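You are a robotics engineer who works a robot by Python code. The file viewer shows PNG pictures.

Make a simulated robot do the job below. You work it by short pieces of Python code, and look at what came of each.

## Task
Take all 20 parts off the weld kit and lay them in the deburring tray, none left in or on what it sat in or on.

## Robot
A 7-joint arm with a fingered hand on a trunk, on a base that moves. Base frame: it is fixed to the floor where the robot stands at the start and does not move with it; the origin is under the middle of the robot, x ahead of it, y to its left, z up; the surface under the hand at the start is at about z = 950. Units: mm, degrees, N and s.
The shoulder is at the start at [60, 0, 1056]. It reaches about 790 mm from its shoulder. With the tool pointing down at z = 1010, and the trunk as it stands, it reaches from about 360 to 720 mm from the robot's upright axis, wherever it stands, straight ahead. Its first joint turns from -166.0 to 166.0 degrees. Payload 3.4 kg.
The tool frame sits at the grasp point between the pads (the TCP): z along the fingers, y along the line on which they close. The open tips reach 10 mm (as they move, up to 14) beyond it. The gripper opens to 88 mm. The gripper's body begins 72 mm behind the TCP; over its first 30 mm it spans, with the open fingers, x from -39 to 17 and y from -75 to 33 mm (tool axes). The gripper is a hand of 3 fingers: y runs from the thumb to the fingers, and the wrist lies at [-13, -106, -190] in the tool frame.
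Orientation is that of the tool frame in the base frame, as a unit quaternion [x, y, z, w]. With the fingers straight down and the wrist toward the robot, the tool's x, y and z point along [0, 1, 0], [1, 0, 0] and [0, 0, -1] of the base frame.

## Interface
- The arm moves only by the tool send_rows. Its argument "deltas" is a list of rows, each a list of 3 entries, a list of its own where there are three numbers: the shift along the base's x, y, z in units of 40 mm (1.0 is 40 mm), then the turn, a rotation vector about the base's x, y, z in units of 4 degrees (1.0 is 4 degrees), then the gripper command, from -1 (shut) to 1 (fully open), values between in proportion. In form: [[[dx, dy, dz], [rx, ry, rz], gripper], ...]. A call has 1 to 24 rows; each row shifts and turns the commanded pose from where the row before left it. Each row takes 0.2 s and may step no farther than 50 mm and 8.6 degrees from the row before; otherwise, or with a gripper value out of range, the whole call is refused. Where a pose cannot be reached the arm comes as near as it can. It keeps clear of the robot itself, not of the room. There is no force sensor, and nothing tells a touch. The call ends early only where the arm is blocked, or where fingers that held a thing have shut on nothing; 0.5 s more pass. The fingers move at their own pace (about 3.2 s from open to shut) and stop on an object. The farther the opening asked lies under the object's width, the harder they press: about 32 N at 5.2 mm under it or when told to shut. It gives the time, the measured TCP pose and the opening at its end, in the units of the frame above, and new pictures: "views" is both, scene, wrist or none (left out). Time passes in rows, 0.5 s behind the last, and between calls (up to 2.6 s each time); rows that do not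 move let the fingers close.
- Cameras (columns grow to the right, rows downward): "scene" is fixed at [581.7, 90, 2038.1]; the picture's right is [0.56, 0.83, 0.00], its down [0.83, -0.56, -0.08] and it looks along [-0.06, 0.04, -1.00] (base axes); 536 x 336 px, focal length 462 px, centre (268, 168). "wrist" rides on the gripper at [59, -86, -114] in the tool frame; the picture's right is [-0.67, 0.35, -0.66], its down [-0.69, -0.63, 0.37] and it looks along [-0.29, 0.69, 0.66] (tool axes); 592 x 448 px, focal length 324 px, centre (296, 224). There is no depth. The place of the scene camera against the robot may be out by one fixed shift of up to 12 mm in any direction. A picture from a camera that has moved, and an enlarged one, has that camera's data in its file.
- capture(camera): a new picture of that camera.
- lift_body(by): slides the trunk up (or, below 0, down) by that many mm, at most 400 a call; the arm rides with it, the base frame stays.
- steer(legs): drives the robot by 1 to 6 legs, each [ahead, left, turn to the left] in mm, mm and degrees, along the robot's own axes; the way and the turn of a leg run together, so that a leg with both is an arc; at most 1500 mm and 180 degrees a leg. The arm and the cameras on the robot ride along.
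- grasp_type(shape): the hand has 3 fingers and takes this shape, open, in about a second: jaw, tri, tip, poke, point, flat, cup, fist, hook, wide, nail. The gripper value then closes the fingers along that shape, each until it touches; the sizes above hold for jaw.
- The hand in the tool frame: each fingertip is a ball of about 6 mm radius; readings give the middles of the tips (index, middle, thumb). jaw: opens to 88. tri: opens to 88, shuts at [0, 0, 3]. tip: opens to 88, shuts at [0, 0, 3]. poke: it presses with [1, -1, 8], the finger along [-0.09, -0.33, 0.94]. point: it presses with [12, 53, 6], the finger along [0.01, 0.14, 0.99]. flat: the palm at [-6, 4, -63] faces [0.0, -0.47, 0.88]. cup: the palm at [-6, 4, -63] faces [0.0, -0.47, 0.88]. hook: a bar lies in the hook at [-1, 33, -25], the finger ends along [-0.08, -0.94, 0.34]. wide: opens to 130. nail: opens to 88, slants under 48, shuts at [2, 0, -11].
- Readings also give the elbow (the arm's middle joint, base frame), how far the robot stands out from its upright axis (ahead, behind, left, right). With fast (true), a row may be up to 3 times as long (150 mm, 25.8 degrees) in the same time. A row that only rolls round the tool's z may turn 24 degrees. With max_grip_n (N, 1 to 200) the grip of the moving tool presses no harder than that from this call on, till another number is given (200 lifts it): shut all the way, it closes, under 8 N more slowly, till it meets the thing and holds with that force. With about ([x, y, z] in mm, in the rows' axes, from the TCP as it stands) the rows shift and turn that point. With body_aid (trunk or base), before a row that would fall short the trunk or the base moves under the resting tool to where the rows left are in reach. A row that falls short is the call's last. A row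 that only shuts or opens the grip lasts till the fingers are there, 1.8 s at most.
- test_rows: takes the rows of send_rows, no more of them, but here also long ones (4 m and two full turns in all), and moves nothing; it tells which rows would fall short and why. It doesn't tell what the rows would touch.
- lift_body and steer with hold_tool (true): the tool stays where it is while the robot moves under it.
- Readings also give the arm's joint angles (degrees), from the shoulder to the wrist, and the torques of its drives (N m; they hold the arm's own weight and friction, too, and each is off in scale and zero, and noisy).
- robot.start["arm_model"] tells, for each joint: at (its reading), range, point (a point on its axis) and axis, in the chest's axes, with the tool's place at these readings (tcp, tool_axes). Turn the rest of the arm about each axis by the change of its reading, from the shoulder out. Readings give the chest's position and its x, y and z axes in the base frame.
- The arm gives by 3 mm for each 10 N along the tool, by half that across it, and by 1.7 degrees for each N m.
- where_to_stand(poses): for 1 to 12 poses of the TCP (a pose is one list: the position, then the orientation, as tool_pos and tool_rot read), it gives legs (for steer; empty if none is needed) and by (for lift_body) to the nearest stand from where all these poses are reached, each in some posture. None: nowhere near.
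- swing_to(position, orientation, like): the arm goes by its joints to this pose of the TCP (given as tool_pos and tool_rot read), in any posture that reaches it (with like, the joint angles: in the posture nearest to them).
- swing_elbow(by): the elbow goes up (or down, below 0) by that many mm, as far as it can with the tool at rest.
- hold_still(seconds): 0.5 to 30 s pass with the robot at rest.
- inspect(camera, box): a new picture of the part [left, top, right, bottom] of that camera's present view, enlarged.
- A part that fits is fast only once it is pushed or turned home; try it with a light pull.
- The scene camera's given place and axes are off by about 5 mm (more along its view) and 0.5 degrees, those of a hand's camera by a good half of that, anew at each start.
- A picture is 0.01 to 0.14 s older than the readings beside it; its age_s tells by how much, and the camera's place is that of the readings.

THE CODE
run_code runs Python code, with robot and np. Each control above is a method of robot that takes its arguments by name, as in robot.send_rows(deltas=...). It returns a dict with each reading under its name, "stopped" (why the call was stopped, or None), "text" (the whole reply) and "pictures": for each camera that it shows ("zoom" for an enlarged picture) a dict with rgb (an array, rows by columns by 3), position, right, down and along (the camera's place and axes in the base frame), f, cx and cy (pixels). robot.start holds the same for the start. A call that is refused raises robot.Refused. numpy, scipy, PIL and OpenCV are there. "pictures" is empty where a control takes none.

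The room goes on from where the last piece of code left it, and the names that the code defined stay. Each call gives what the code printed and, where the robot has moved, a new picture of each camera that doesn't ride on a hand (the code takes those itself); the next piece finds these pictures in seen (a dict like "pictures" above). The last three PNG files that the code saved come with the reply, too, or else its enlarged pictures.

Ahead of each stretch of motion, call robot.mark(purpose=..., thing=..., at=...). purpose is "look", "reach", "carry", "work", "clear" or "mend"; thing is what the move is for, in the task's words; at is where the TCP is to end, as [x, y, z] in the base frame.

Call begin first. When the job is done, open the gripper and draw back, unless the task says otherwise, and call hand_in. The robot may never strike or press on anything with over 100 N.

Request:
begin()

```text
The code runs in /workdir/runs/start0.
t: 0.0
tool_pos: [422.9, 55.9, 1222.8]
tool_rot: [0.708, 0.707, 0.0, 0.0]
width: 87.6
shape: jaw
fingertips: [[4.6, 48.9, 2.1], [-9.1, 50.2, 3.4], [-0.5, -50.2, 1.0]]
joint angles: [-5.6, -15.3, 2.9, 93.6, -4.9, 65.2, 9.3]
joint torques: [-0.01, -3.13, 0.26, -4.18, -0.01, -0.3, 0.07]
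elbow: [23.6, -3.5, 1317.2]
trunk travel left (down, up): [-529.0, 61.0]
robot x, y, heading: [-1.5, -2.9, -0.3]
stands out: [487.0, 245.0, 237.0, 236.0]
chest position: [-0.9, -0.1, 1057.1]
chest axes: [[1.0, 0.0, 0.0006], [0.0, 1.0, -0.0006], [-0.0006, 0.0006, 1.0]]
at 0 s; pictures: scene
```

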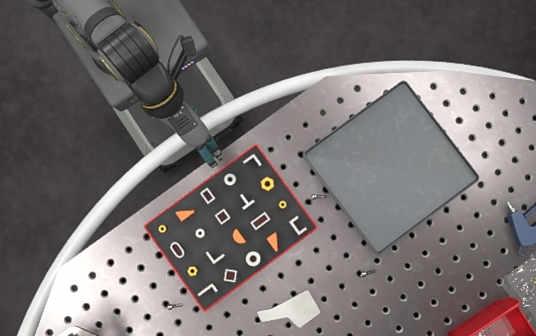

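```python
from PIL import Image
import json
print({k:v for k,v in robot.start.items() if k not in('pictures',)})
p=robot.start['pictures']
for k,v in p.items(): print(k,{a:b for a,b in v.items() if a!='rgb'})
z=robot.inspect(camera='scene',box=[135,135,325,320])
zz=z['pictures']['zoom']; print(zz['rgb'].shape,{a:b for a,b in zz.items() if a!='rgb'})
Image.fromarray(zz['rgb']).save('z1.png')
w=robot.capture(camera='wrist')
ww=w['pictures']['wrist']; print({a:b for a,b in ww.items() if a!='rgb'})
Image.fromarray(ww['rgb']).save('w1.png')
```

```text
{'stopped': None, 'text': 't: 0.0\ntool_pos: [422.9, 55.9, 1222.8]\ntool_rot: [0.708, 0.707, 0.0, 0.0]\nwidth: 87.6\nshape: jaw\nfingertips: [[4.6, 48.9, 2.1], [-9.1, 50.2, 3.4], [-0.5, -50.2, 1.0]]\njoint angles: [-5.6, -15.3, 2.9, 93.6, -4.9, 65.2, 9.3]\njoint torques: [-0.01, -3.13, 0.26, -4.18, -0.01, -0.3, 0.07]\nelbow: [23.6, -3.5, 1317.2]\ntrunk travel left (down, up): [-529.0, 61.0]\nrobot x, y, heading: [-1.5, -2.9, -0.3]\nstands out: [487.0, 245.0, 237.0, 236.0]\nchest position: [-0.9, -0.1, 1057.1]\nchest axes: [[1.0, 0.0, 0.0006], [0.0, 1.0, -0.0006], [-0.0006, 0.0006, 1.0]]', 't': 0.0, 'tool_pos': [422.9, 55.9, 1222.8], 'tool_rot': [0.708, 0.707, 0.0, 0.0], 'width': 87.6, 'shape': 'jaw', 'fingertips': [[4.6, 48.9, 2.1], [-9.1, 50.2, 3.4], [-0.5, -50.2, 1.0]], 'joint angles': [-5.6, -15.3, 2.9, 93.6, -4.9, 65.2, 9.3], 'joint torques': [-0.01, -3.13, 0.26, -4.18, -0.01, -0.3, 0.07], 'elbow': [23.6, -3.5, 1317.2], 'trunk travel left (down, up)': [-529.0, 61.0], 'robot x, y, heading': [-1.5, -2.9, -0.3], 'stands out': [487.0, 245.0, 237.0, 236.0], 'chest position': [-0.9, -0.1, 1057.1], 'chest axes': [[1.0, 0.0, 0.0006], [0.0, 1.0, -0.0006], [-0.0006, 0.0006, 1.0]], 'arm_model': {'at': [-5.6, -15.33, 2.91, 93.57, -4.88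, 65.16, 9.25], 'range': [[-164.0, 164.0], [-84.0, 118.0], [-147.0, 147.0], [2.0, 147.0], [-164.0, 164.0], [-115.0, 115.0], [-172.0, 172.0]], 'point': [[60.6, -0.5, -153.2], [60.7, -0.6, 0.3], [40.1, -2.7, 75.7], [25.0, -2.6, 260.5], [114.3, 11.3, 314.2], [318.8, 42.1, 357.1], [360.9, 42.1, 301.2]], 'axis': [[-0.0006, 0.0006, -1.0], [-0.0975, 0.9952, 0.0007], [-0.2626, -0.0264, 0.9646], [-0.1462, 0.9892, -0.0127], [0.9683, 0.1457, 0.203], [-0.1284, 0.9871, -0.096], [0.6013, 0.0005, -0.799]], 'slides': [False, False, False, False, False, False, False], 'tcp': [424.6, 54.9, 167.2], 'tool_axes': [[0.0, 1.0, 0.0007], [1.0, 0.0, -0.0006], [-0.0006, 0.0007, -1.0]]}}
scene {'position': array([ 581.7,   90. , 2038.1]), 'right': array([0.5575, 0.8302, 0.    ]), 'down': array([ 0.8278, -0.5559, -0.0751]), 'along': array([-0.0624,  0.0419, -0.9972]), 'f': 461.6, 'cx': 268.0, 'cy': 168.0, 'age_s': 0.085}
wrist {'position': array([ 337.1,  115.2, 1338.5]), 'right': array([ 0.3477, -0.6682,  0.6577]), 'down': array([-0.6289, -0.6865, -0.365 ]), 'along': array([ 0.6954, -0.2867, -0.6589]), 'f': 323.5, 'cx': 296.0, 'cy': 224.0, 'age_s': 0.046}
(336, 536, 3) {'position': array([ 581.7,   90. , 2038.1]), 'right': array([0.5575, 0.8302, 0.    ]), 'down': array([ 0.8278, -0.5559, -0.0751]), 'along': array([-0.0624,  0.0419, -0.9972]), 'f': 838.3, 'cx': 337.0, 'cy': 59.9, 'age_s': 0.085}
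{'position': array([ 337.1,  115.2, 1338.5]), 'right': array([ 0.3477, -0.6682,  0.6577]), 'down': array([-0.6289, -0.6865, -0.365 ]), 'along': array([ 0.6954, -0.2867, -0.6589]), 'f': 323.5, 'cx': 296.0, 'cy': 224.0, 'age_s': 0.046}
at 0 s; pictures: z1.png, w1.png
```

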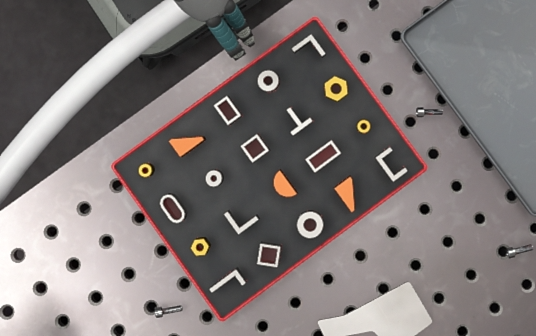

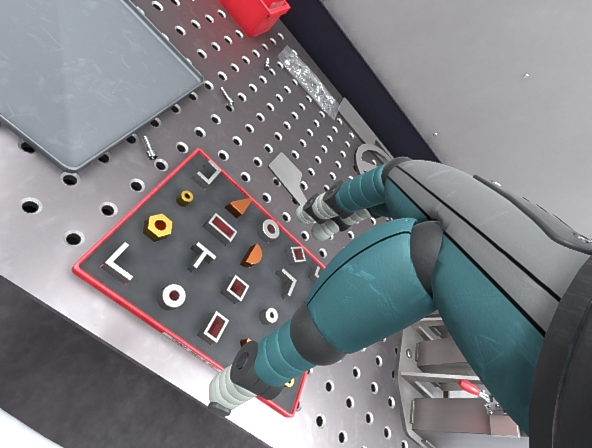

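```python
def zoom(cam,box,name=None):
    z=robot.inspect(camera=cam,box=box)['pictures']['zoom']
    if name: Image.fromarray(z['rgb']).save(name)
    return z
W0=ww
a=zoom('wrist',[70,190,218,302],'a.png')
b=zoom('wrist',[160,140,308,252],'b.png')
c=zoom('wrist',[170,240,318,352],'c.png')
print(a['rgb'].shape)
WZ0=[a,b,c]
```

```text
(448, 592, 3)
at 0 s; pictures: a.png, b.png, c.png
```

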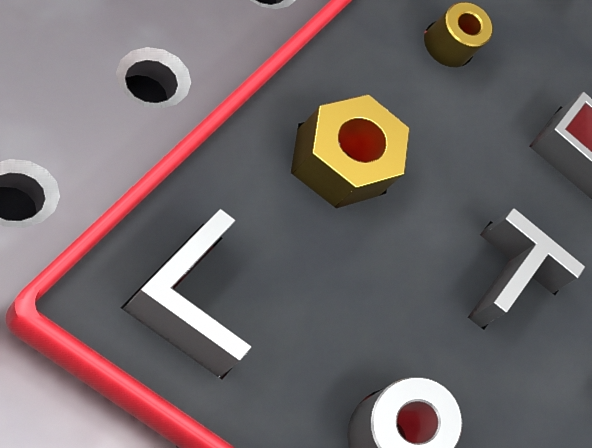

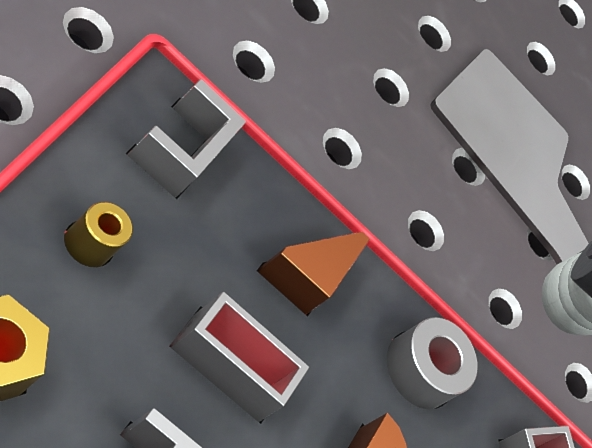

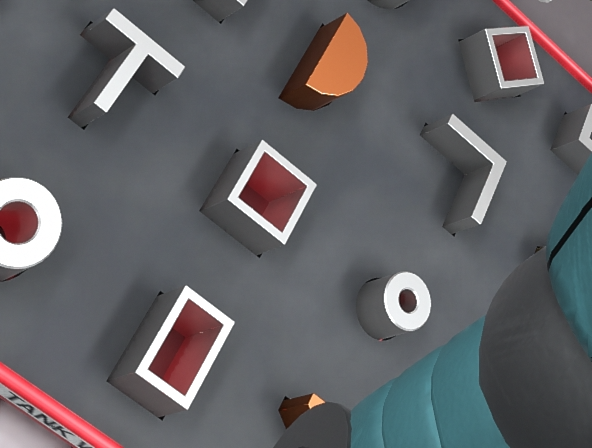

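```python
import cv2
def mosaic(cam,box,S=6):
    base=robot.capture(camera=cam)['pictures'][cam]
    H,W=base['rgb'].shape[:2]
    tw,th=W/S,H/S
    l,t,r,b=box
    out=np.zeros((int((b-t)*S),int((r-l)*S),3),np.float32); wt=np.zeros(out.shape[:2],np.float32)
    F=base['f']*S; cx=(base['cx']-l)*S; cy=(base['cy']-t)*S
    xs=np.arange(l,r,int(tw)-3); ys=np.arange(t,b,int(th)-3)
    for y in ys:
        for x in xs:
            x0=int(min(x,W-int(tw))); y0=int(min(y,H-int(th)))
            z=robot.inspect(camera=cam,box=[x0,y0,x0+int(tw),y0+int(th)])['pictures']['zoom']
            k=F/z['f']
            M=np.array([[k,0,cx-k*z['cx']+0.5*k-0.5],[0,k,cy-k*z['cy']+0.5*k-0.5]])
            im=cv2.warpAffine(z['rgb'].astype(np.float32),M,out.shape[1::-1],borderMode=cv2.BORDER_REPLICATE)
            m=cv2.warpAffine(np.ones(z['rgb'].shape[:2],np.float32),M,out.shape[1::-1])
            m=(m>0.99).astype(np.float32)
            out+=im*m[...,None]; wt+=m
    out/=np.maximum(wt,1e-6)[...,None]
    d={k:np.array(base[k]) for k in('position','right','down','along')}
    d.update(rgb=out.clip(0,255).astype(np.uint8),f=F,cx=cx,cy=cy)
    return d
import time
t=time.time()
SM=mosaic('scene',[135,135,325,320])
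print(time.time()-t)
WM=mosaic('wrist',[60,140,340,425])
print(time.time()-t)
Image.fromarray(SM['rgb']).save('sm.png');Image.fromarray(WM['rgb']).save('wm.png')
print({k:v for k,v in SM.items() if k!='rgb'},{k:v for k,v in WM.items() if k!='rgb'})
```

```text
6.1287522315979
14.851619720458984
{'position': array([ 581.7,   90. , 2038.1]), 'right': array([0.5575, 0.8302, 0.    ]), 'down': array([ 0.8278, -0.5559, -0.0751]), 'along': array([-0.0624,  0.0419, -0.9972]), 'f': 2769.6000000000004, 'cx': 798.0, 'cy': 198.0} {'position': array([ 337.1,  115.2, 1338.5]), 'right': array([ 0.3477, -0.6682,  0.6577]), 'down': array([-0.6289, -0.6865, -0.365 ]), 'along': array([ 0.6954, -0.2867, -0.6589]), 'f': 1941.0, 'cx': 1416.0, 'cy': 504.0}
at 0 s; pictures: sm.png, wm.png
```

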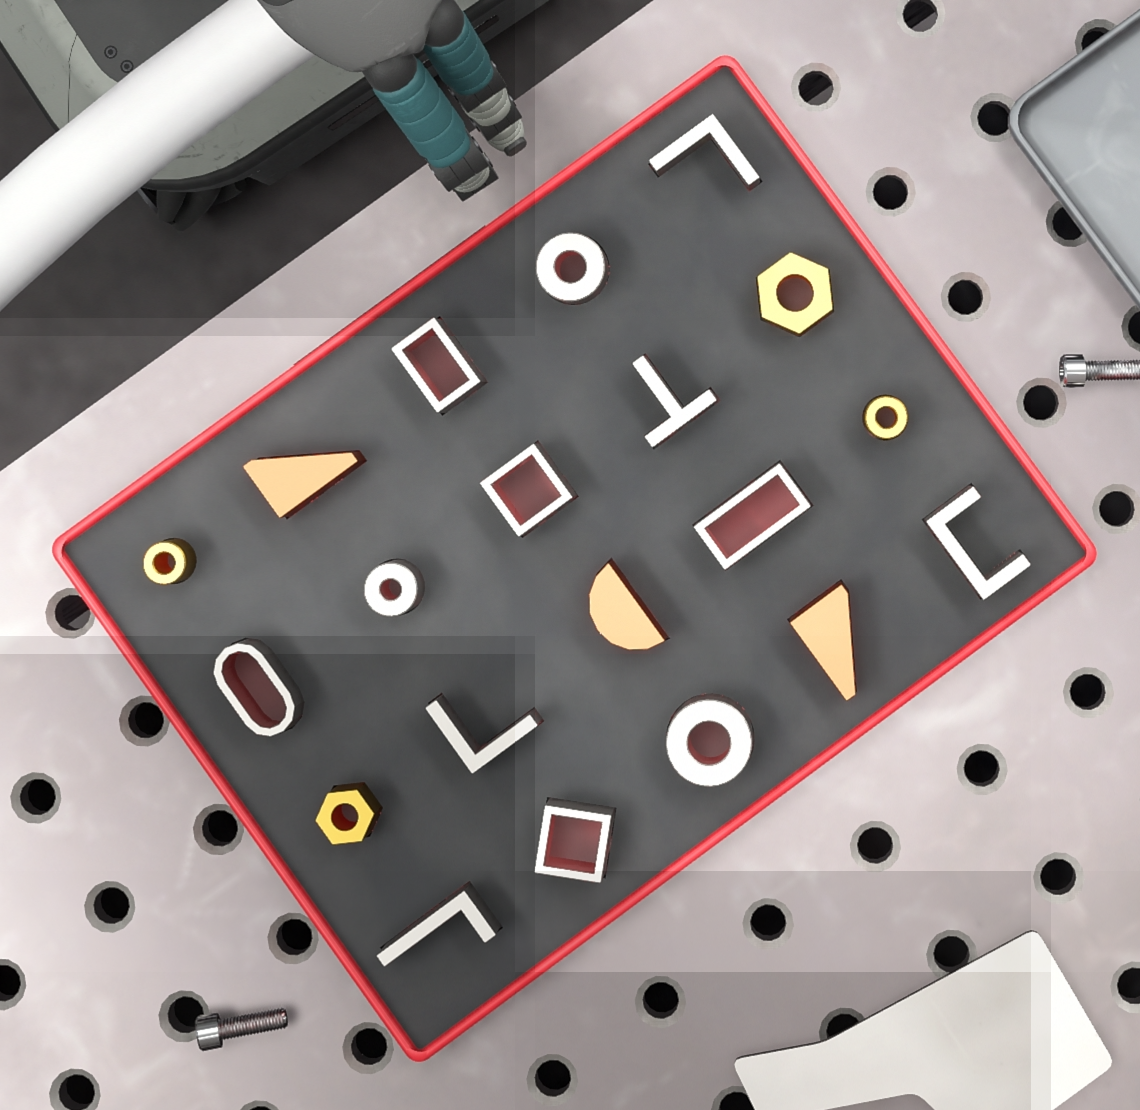

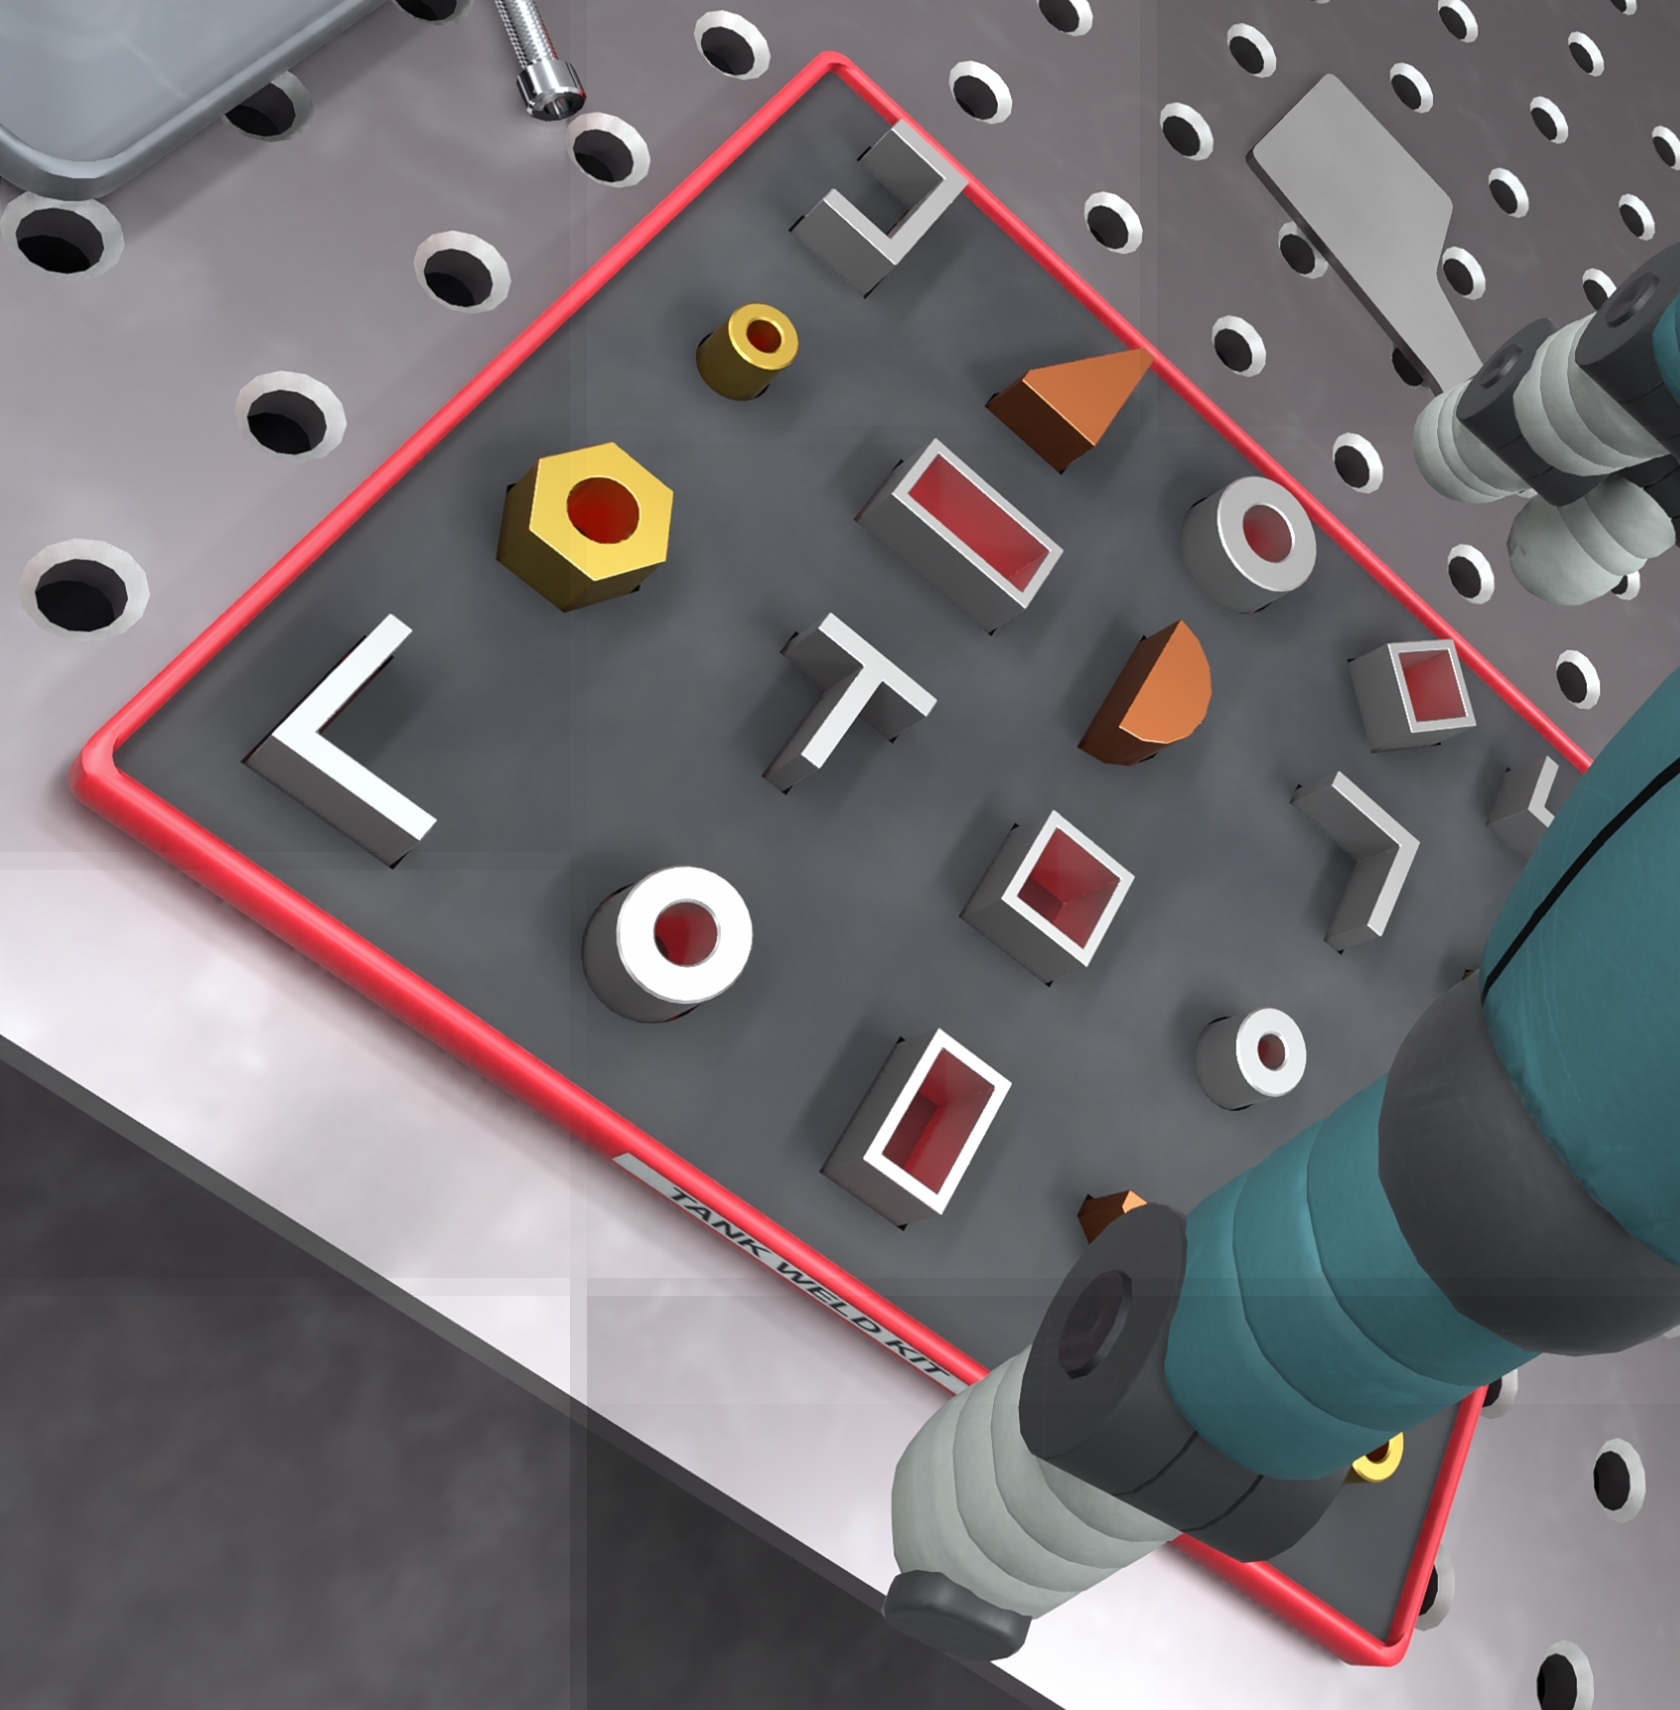

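```python
from scipy.spatial.transform import Rotation as Rot
from scipy.optimize import least_squares
np.set_printoptions(precision=1,suppress=True,linewidth=160)
def camR(c):
    M=np.stack([c['right'],c['down'],c['along']],1); u,s,vt=np.linalg.svd(M); return u@vt
def ray(c,u,v):
    d=camR(c)@np.array([(u-c['cx'])/c['f'],(v-c['cy'])/c['f'],1]); return d/np.linalg.norm(d)
def onz(c,u,v,z):
    d=ray(c,u,v); p=np.array(c['position']); return p+d*(z-p[2])/d[2]
def proj(c,P):
    q=(np.atleast_2d(P)-c['position'])@camR(c); return np.stack([c['cx']+c['f']*q[:,0]/q[:,2],c['cy']+c['f']*q[:,1]/q[:,2]],1)
def tri(obs):
    A=np.zeros((3,3));b=np.zeros(3)
    for c,(u,v) in obs:
        d=ray(c,u,v);M=np.eye(3)-np.outer(d,d);A+=M;b+=M@c['position']
    P=np.linalg.solve(A,b)
    e=[np.linalg.norm(np.cross(P-c['position'],ray(c,*uv))) for c,uv in obs]
    return P,sum(e)
corr={'L1a':((713,114),(272,735)),'L1b':((649,164),(419,841)),'L1c':((760,180),(391,613)),
'hex':((795,293),(603,511)),'ring1':((570,267),(686,933)),'bush':((885,417),(764,336)),
'r1a':((435,318),(864,1158)),'r1b':((480,381),(940,1029)),'r1c':((439,412),(1012,1083)),'r1d':((392,349),(941,1215)),
's1a':((535,443),(1001,897)),'s1b':((573,497),(1054,811)),'s1c':((520,535),(1135,877)),'s1d':((481,483),(1087,967)),
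'r2a':((779,463),(893,494)),'r2b':((810,505),(936,438)),'r2c':((724,569),(1063,550)),'r2d':((694,527),(1026,608)),
'ringB':((709,743),(1267,534)),'ringS':((390,589),(1272,1052)),
's2a':((544,805),(1412,732)),'s2b':((611,815),(1389,643)),'s2c':((601,882),(1452,640)),'s2d':((535,872),(1476,725)),
'Ua':((924,521),(895,264)),'Ub':((983,599),(968,180)),'Uc':((1030,564),(901,120)),'Ud':((973,486),(822,201)),
'h1':((815,88),(84,589)),'h2':((890,192),(290,415)),'h3':((965,297),(462,271)),'h4':((1040,402),(608,150)),'h5':((1116,508),(732,45)),
'h6':((1087,691),(980,92)),'h7':((981,768),(1113,222)),'h8':((875,845),(1239,346)),'h9':((767,922),(1358,463)),'h10':((660,999),(1471,573)),'h11':((552,1078),(1578,679)),'h12':((1057,876),(1187,131)),'h13':((951,954),(1302,250))}
for k,(s,w) in corr.items():
    P,e=tri([(SM,s),(WM,w)]); print(k,P,round(e,1))
```

```text
L1a [471.2 124.3 987. ] 1.7
L1b [473.3  94.3 984.4] 0.0
L1c [501.9 125.4 983.4] 1.3
hex [545.2 112.4 983. ] 1.5
ring1 [489.4  47.9 985.1] 0.7
bush [603.4 114.6 981.8] 1.3
r1a [477.2  -5.2 984.9] 1.4
r1b [506.6  -4.3 984.2] 1.2
r1c [507.7 -23.7 983.5] 1.3
r1d [478.  -25.1 983.8] 2.0
s1a [537.6  -0.1 983.5] 0.8
s1b [562.5   0.2 982.2] 0.2
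s1c [563.4 -24.1 982.6] 0.7
s1d [538.9 -25.4 982.5] 1.2
r2a [595.3  71.7 982.5] 0.9
r2b [615.   72.5 982.1] 1.1
r2c [617.   32.7 981.5] 0.4
r2d [597.5  31.9 981.9] 0.0
ringB [668.2  -8.5 979.3] 0.2
ringS [553.3 -75.6 981.5] 2.3
s2a [652.9 -72.  980.5] 1.8
s2b [669.9 -53.6 980.5] 0.8
s2c [688.6 -70.7 979.1] 0.7
s2d [671.8 -88.9 979.5] 1.4
Ua [644.2 105.3 981.5] 0.5
Ub [681.1 107.2 980.4] 1.0
Uc [680.2 128.8 979.6] 2.3
Ud [643.7 127.4 980.1] 2.1
h1 [482.1 164.1 958. ] 1.9
h2 [532.3 165.7 956. ] 2.0
h3 [582.7 167.1 954.3] 2.1
h4 [633.  168.3 953.3] 2.4
h5 [683.6 169.8 952.2] 2.4
h6 [735.6 120.9 951.5] 1.7
h7 [737.   70.6 951.7] 1.0
h8 [738.5  20.2 951.6] 0.7
h9 [739.6 -30.3 951.8] 0.2
h10 [740.9 -80.4 952.1] 0.8
h11 [ 742.9 -131.3  951.3] 1.3
h12 [787.5  71.7 951.4] 1.2
h13 [789.4  21.3 950.4] 0.5
at 0 s; pictures: none, as the robot has not moved
```

```python
def adj(c,dp,dr,Rt=None):
    d=dict(c); R=camR(c)
    if Rt is not None: dp=Rt@dp; dr=Rt@dr
    R=Rot.from_rotvec(np.radians(dr)).as_matrix()@R
    d['position']=np.array(c['position'])+dp; d['right'],d['down'],d['along']=R.T
    return d
R0=Rot.from_quat(robot.start['tool_rot']).as_matrix()
WM['Rt']=R0
keys=list(corr)
def ishole(k): return k[0]=='h' and k!='hex'
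def res(x):
    s=adj(SM,x[0:3],x[3:6]); w=adj(WM,x[6:9],x[9:12],R0); r=[]
    for k in keys:
        z=x[12] if ishole(k) else x[13]
        P=onz(s,*corr[k][0],z); r+=list((proj(w,P)[0]-corr[k][1])/2.0)
    r+=list(x[0:3]/np.array([7,7,10]))+list(x[3:6]/0.4)+list(x[6:9]/2)+list(x[9:12]/0.2)+[(x[12]-950)/3]
    return np.array(r)
x0=np.zeros(14);x0[12]=950;x0[13]=982
sol=least_squares(res,x0); print(np.round(sol.x,2).tolist(), np.sqrt(np.mean(sol.fun**2)))
print(np.sqrt(np.diag(np.linalg.inv(sol.jac.T@sol.jac))))
X=sol.x
S1=adj(SM,X[0:3],X[3:6]); W1=adj(WM,X[6:9],X[9:12],R0)
for k,(s,w) in corr.items():
    P,e=tri([(S1,s),(W1,w)]); print(k,P,round(e,1))
# foam height from vertical edges
for top,bot in [((272,735),(245,762)),((419,841),(392,866)),((864,1158),(823,1171)),((941,1215),(900,1227)),((1001,897),(961,915)),((1087,967),(1047,984)),((893,494),(856,518)),((1026,608),(989,632)),((895,264),(864,295))]:
    P=onz(W1,*top,X[13]); zs=np.arange(940,985,0.1); e=[np.linalg.norm(proj(W1,[P[0],P[1],z])[0]-bot) for z in zs]; print(zs[np.argmin(e)],min(e))
TM=mosaic('scene',[295,72,490,260],S=6)
Image.fromarray(TM['rgb']).save('tm.png')
TW=mosaic('wrist',[0,0,220,185],S=6); TW['Rt']=R0
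Image.fromarray(TW['rgb']).save('tw.png')
```

```text
[4.78, -2.92, -6.74, 0.15, 0.05, -0.04, 0.24, -0.39, -0.48, -0.06, 0.13, -0.02, 949.52, 977.23] 0.6995194482785242
[4.9 4.1 6.1 0.2 0.3 0.2 1.9 2.  1.8 0.1 0.1 0.2 2.7 2.5]
L1a [474.8 124.9 978.1] 0.4
L1b [476.9  94.5 975.5] 0.6
L1c [505.7 126.  975.9] 0.1
hex [549.  112.8 977. ] 0.3
ring1 [493.   47.5 977.3] 0.4
bush [607.2 115.1 977.4] 0.1
r1a [480.5  -6.  977.6] 0.1
r1b [510.1  -4.9 977.8] 0.0
r1c [511.1 -24.4 977.4] 0.2
r1d [481.3 -26.  977. ] 0.2
s1a [541.3  -0.6 977.9] 0.1
s1b [566.2  -0.1 977.1] 0.5
s1c [566.9 -24.5 977.7] 0.4
s1d [542.4 -25.9 977.1] 0.1
r2a [599.1  71.8 977.9] 0.3
r2b [618.8  72.7 977.9] 0.4
r2c [620.7  32.7 977.4] 0.5
r2d [601.2  31.9 977.4] 0.0
ringB [671.5  -8.4 976.2] 0.1
ringS [556.6 -76.1 977.1] 0.4
s2a [656.1 -72.1 977.5] 0.7
s2b [673.1 -53.6 977.7] 0.0
s2c [691.6 -70.6 976.7] 0.2
s2d [674.8 -88.9 976.9] 0.2
Ua [647.9 105.7 978. ] 0.8
Ub [684.5 107.5 977.6] 0.3
Uc [683.7 129.2 976.8] 0.6
Ud [647.4 127.9 976.7] 0.5
h1 [485.6 165.3 949.8] 0.3
h2 [536.  166.7 949.7] 0.1
h3 [586.4 167.9 949.5] 0.1
h4 [636.6 169.  949.6] 0.2
h5 [687.  170.4 949.4] 0.2
h6 [738.8 121.4 949.3] 0.1
h7 [740.2  70.9 949.4] 0.0
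h8 [741.6  20.5 949.3] 0.3
h9 [742.6 -30.  949.6] 0.1
h10 [743.7 -80.1 950.1] 0.1
h11 [ 745.4 -130.9  949.5] 0.2
h12 [790.3  72.1 949.8] 0.1
h13 [792.1  21.7 948.9] 0.0
960.1000000000046 1.4045593704893498
960.9000000000048 2.7795592987410744
959.9000000000045 0.30337962845622835
960.4000000000046 1.5372801737858561
960.3000000000046 0.16105282458196463
960.7000000000047 1.4820287015874714
960.6000000000047 3.655512577083204
960.5000000000047 0.48778889717173785
961.1000000000048 1.4685573322968914
at 0 s; pictures: tm.png, tw.png
```

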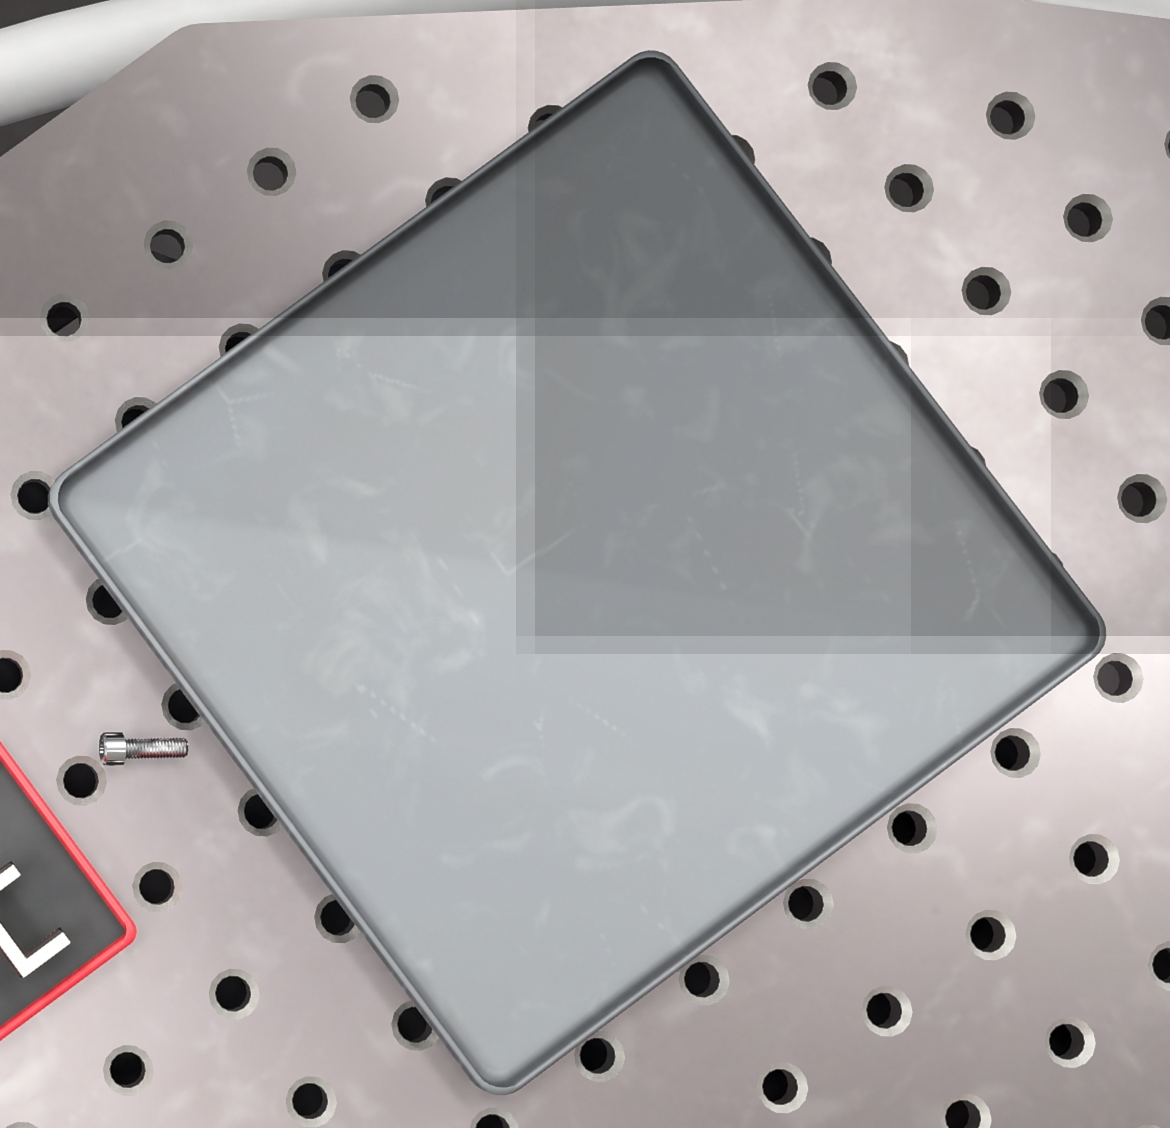

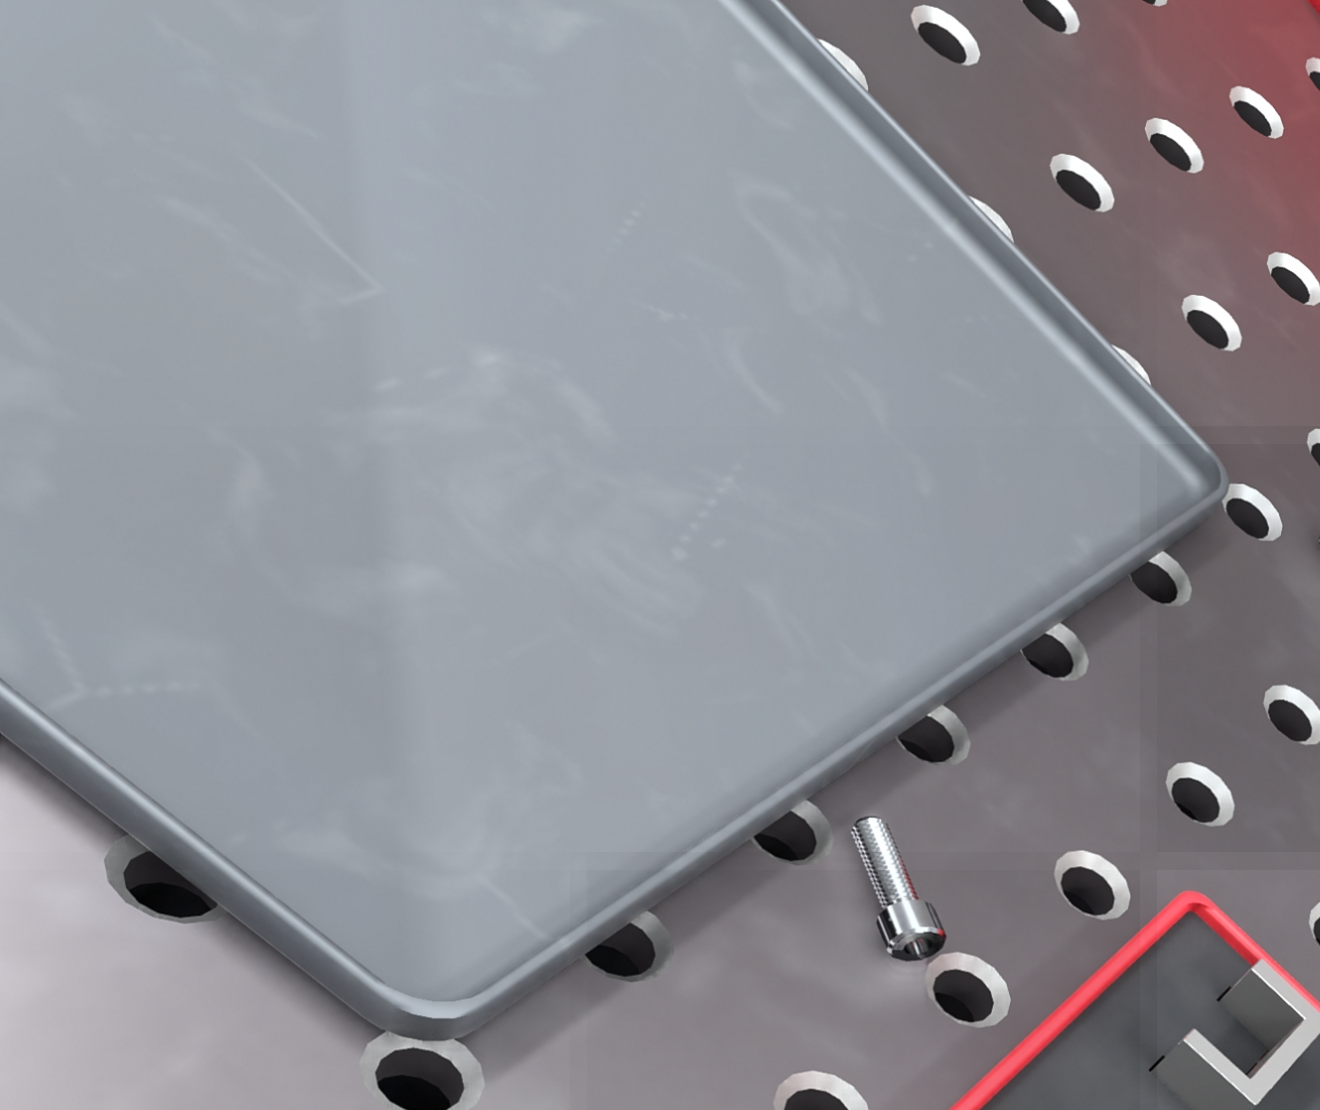

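```python
T1=adj(TM,X[0:3],X[3:6]); TW1=adj(TW,X[6:9],X[9:12],R0)
for s,w in [((507,573),(380,290)),((229,402),(80,691)),((360,688),(678,554)),((53,497),(430,1012)),((500,1090),(1222,481))]:
    print(tri([(T1,s),(TW1,w)]))
for uv in [(50,497),(652,51),(1105,632),(500,1094),(350,265),(900,355),(800,883),(270,805)]: print(onz(T1,*uv,961))
def ortho(c,z,xr,yr,k=4):
    # picture: up=+x, left=+y
    xs=xr[1]-np.arange(int((xr[1]-xr[0])*k))/k; ys=yr[1]-np.arange(int((yr[1]-yr[0])*k))/k
    XX,YY=np.meshgrid(xs,ys,indexing='ij'); P=np.stack([XX.ravel(),YY.ravel(),np.full(XX.size,z)],1)
    uv=(proj(c,P)).reshape(XX.shape+(2,)).astype(np.float32)
    return cv2.remap(c['rgb'],uv[...,0],uv[...,1],cv2.INTER_LINEAR)
XR=(440,720);YR=(-190,160)
O=ortho(S1,X[13],XR,YR)
hsv=cv2.cvtColor(O,cv2.COLOR_RGB2HSV)
m=((O[...,0]>215)&(O[...,1]>165)).astype(np.uint8)
n,lab,st,cen=cv2.connectedComponentsWithStats(m)
parts=[];V=O.copy()
for i in range(1,n):
    x,y=XR[1]-cen[i][1]/4,YR[1]-cen[i][0]/4
    if 1000<st[i,4]<20000 and 460<x<700 and -165<y<140:
        cs,_=cv2.findContours((lab==i).astype(np.uint8),cv2.RETR_EXTERNAL,cv2.CHAIN_APPROX_NONE)
        c=cs[0]; ap=cv2.approxPolyDP(c,3,True)[:,0]
        f=lambda a:np.stack([XR[1]-a[:,1]/4,YR[1]-a[:,0]/4],1)
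        parts.append(dict(c=np.array([x,y]),cont=f(c[:,0]),poly=f(ap),area=st[i,4]/16))
        cv2.putText(V,str(len(parts)-1),(int(cen[i][0])+40,int(cen[i][1])-50),0,1,(0,255,0),2)
        print(len(parts)-1,parts[-1]['c'],round(st[i,4]/16),np.round(parts[-1]['poly'],1).tolist())
Image.fromarray(V).save('o.png')
```

```text
(array([663.2, 352.2, 952.5]), np.float64(1.5199051468287434))
(array([547. , 300.6, 952.8]), np.float64(0.6637490387556442))
(array([667.9, 279.2, 952.8]), np.float64(0.6464286576943279))
(array([539.5, 221.9, 960.4]), np.float64(0.7926624797743725))
(array([823.8, 233.9, 959.4]), np.float64(2.3955657554426697))
[539.  220.4 961. ]
[525.3 516.4 961. ]
[810.4 530.  961. ]
[824.5 234.1 961. ]
[529.  369.2 961. ]
[678.  527.1 961. ]
[823.2 375.8 961. ]
[684.8 223.6 961. ]
0 [673.7 -71.4] 225 [[691.0, -70.8], [673.0, -54.2], [656.5, -72.2], [674.5, -88.8]]
1 [664.3  51.4] 532 [[686.8, 43.8], [686.8, 47.0], [654.5, 65.8], [650.2, 65.8], [651.2, 42.2]]
2 [671.2  -8.3] 555 [[687.0, -7.8], [685.8, -2.5], [681.8, 3.2], [676.5, 6.5], [669.2, 7.5], [664.0, 5.8], [659.0, 1.5], [656.2, -3.5], [655.5, -9.5], [656.8, -14.8], [661.8, -21.0], [666.0, -23.2], [672.5, -24.0], [677.0, -23.0], [682.5, -19.2], [686.0, -14.0]]
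3 [ 671.3 -129.8] 245 [[685.2, -114.2], [665.8, -115.5], [667.5, -154.8], [671.8, -154.5], [670.2, -119.5], [685.5, -118.5]]
4 [666.2 114.4] 337 [[684.2, 107.5], [683.5, 129.2], [679.0, 129.0], [679.8, 112.5], [673.2, 111.5], [653.0, 111.0], [652.0, 127.8], [647.5, 127.8], [648.8, 106.0]]
5 [621.3 -79.5] 252 [[629.5, -58.5], [625.0, -59.2], [626.2, -83.5], [601.0, -85.0], [601.2, -89.2], [630.8, -88.0]]
6 [612.5  -9.4] 485 [[629.8, -1.2], [594.5, -3.2], [596.0, -9.2], [600.2, -15.0], [605.8, -18.5], [614.5, -19.5], [620.0, -17.8], [625.5, -13.5], [628.8, -8.2]]
7 [ 617.7 -137. ] 213 [[628.2, -136.5], [622.5, -127.5], [612.0, -128.0], [607.2, -137.8], [613.0, -146.5], [623.5, -146.0]]
8 [610.   52.3] 288 [[620.2, 32.8], [618.8, 72.5], [599.5, 71.8], [601.0, 32.0]]
9 [607.3 115.4] 123 [[615.0, 115.2], [613.5, 119.8], [611.2, 122.0], [607.2, 123.2], [602.8, 121.5], [599.8, 116.2], [601.2, 110.8], [606.2, 107.8], [610.0, 108.2], [612.8, 110.0]]
10 [ 559.  -139.5] 219 [[577.8, -138.2], [576.5, -134.0], [572.2, -130.2], [568.0, -129.2], [549.5, -130.0], [544.2, -132.0], [541.5, -135.2], [540.2, -140.0], [541.8, -145.0], [545.8, -148.5], [549.8, -149.5], [562.8, -149.2], [573.5, -147.2], [576.8, -143.8]]
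11 [557.1  50.1] 265 [[566.8, 35.8], [565.5, 65.2], [561.2, 65.0], [561.2, 52.5], [536.5, 51.5], [536.8, 47.0], [561.8, 47.8], [562.2, 35.8]]
12 [553.9 -13.3] 236 [[566.8, -24.8], [565.5, -0.2], [541.2, -1.5], [542.2, -26.0]]
13 [556.5 -76.3] 234 [[566.0, -74.8], [562.5, -68.8], [556.2, -66.2], [549.2, -70.0], [547.2, -73.8], [547.0, -77.8], [550.0, -83.5], [552.8, -85.2], [558.8, -85.8], [564.8, -81.2]]
14 [548.7 113. ] 451 [[562.2, 106.0], [561.5, 121.0], [548.2, 128.2], [535.2, 120.0], [535.8, 105.0], [549.5, 97.8]]
15 [495.4 -15.7] 236 [[510.5, -24.8], [509.8, -5.2], [480.2, -6.5], [481.0, -26.0]]
16 [501.2 -83. ] 531 [[487.0, -97.0], [510.2, -96.0], [508.8, -60.5], [505.5, -60.5], [486.8, -93.2]]
17 [ 500.5 -141.8] 123 [[508.0, -141.0], [506.0, -136.5], [500.2, -133.8], [496.2, -135.5], [494.0, -138.0], [493.0, -143.5], [495.5, -147.5], [501.0, -149.5], [506.8, -146.2]]
18 [492.7  47.4] 376 [[505.2, 49.2], [504.2, 52.8], [500.8, 57.2], [492.5, 60.5], [487.5, 59.0], [483.5, 56.0], [481.0, 52.2], [480.0, 47.2], [481.8, 41.0], [484.5, 37.8], [489.0, 35.2], [493.2, 34.8], [498.2, 36.0], [502.0, 38.8], [504.8, 43.5]]
19 [484.  116.2] 263 [[504.2, 126.0], [474.5, 124.8], [476.0, 95.2], [480.2, 95.5], [479.2, 120.0], [504.2, 121.5]]
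at 0 s; pictures: o.png
```

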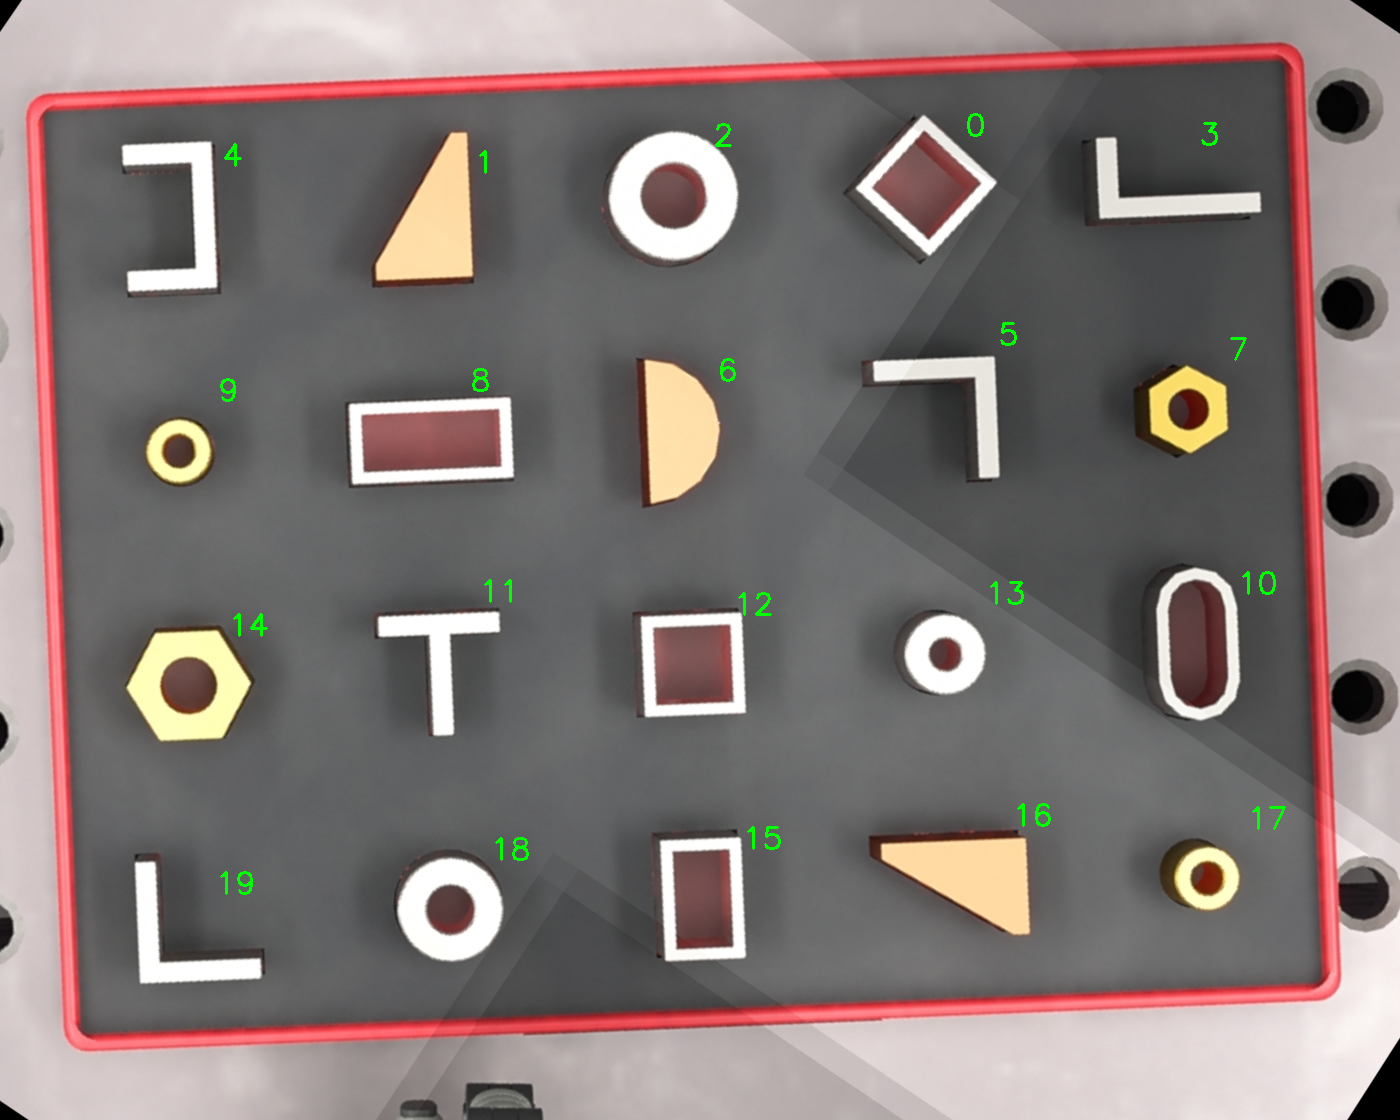

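```python
RM=mosaic('scene',[20,0,340,230],S=4)
Image.fromarray(RM['rgb']).save('rm.png')
FW=mosaic('wrist',[190,140,460,430],S=4)
Image.fromarray(FW['rgb']).save('fw.png')
def Rtool(psi):
    return Rot.from_euler('z',psi,degrees=True)*Rot.from_matrix(np.array([[0,1,0],[1,0,0],[0,0,-1.]]).T)
def pose(x,y,z,psi): return [float(x),float(y),float(z)]+Rtool(psi).as_quat().tolist()
r=robot.where_to_stand(poses=[pose(671,-135,968,2),pose(484,116,968,2),pose(500,-142,968,0),pose(715,455,968,20),pose(715,455,1020,20),pose(565,455,968,20),pose(612,-9,968,-88)])
print(r['text'])
```

```text
legs: [[375.0, 225.0, 0.0]]
by: -200.0
at 0 s; pictures: scene, rm.png, fw.png
```

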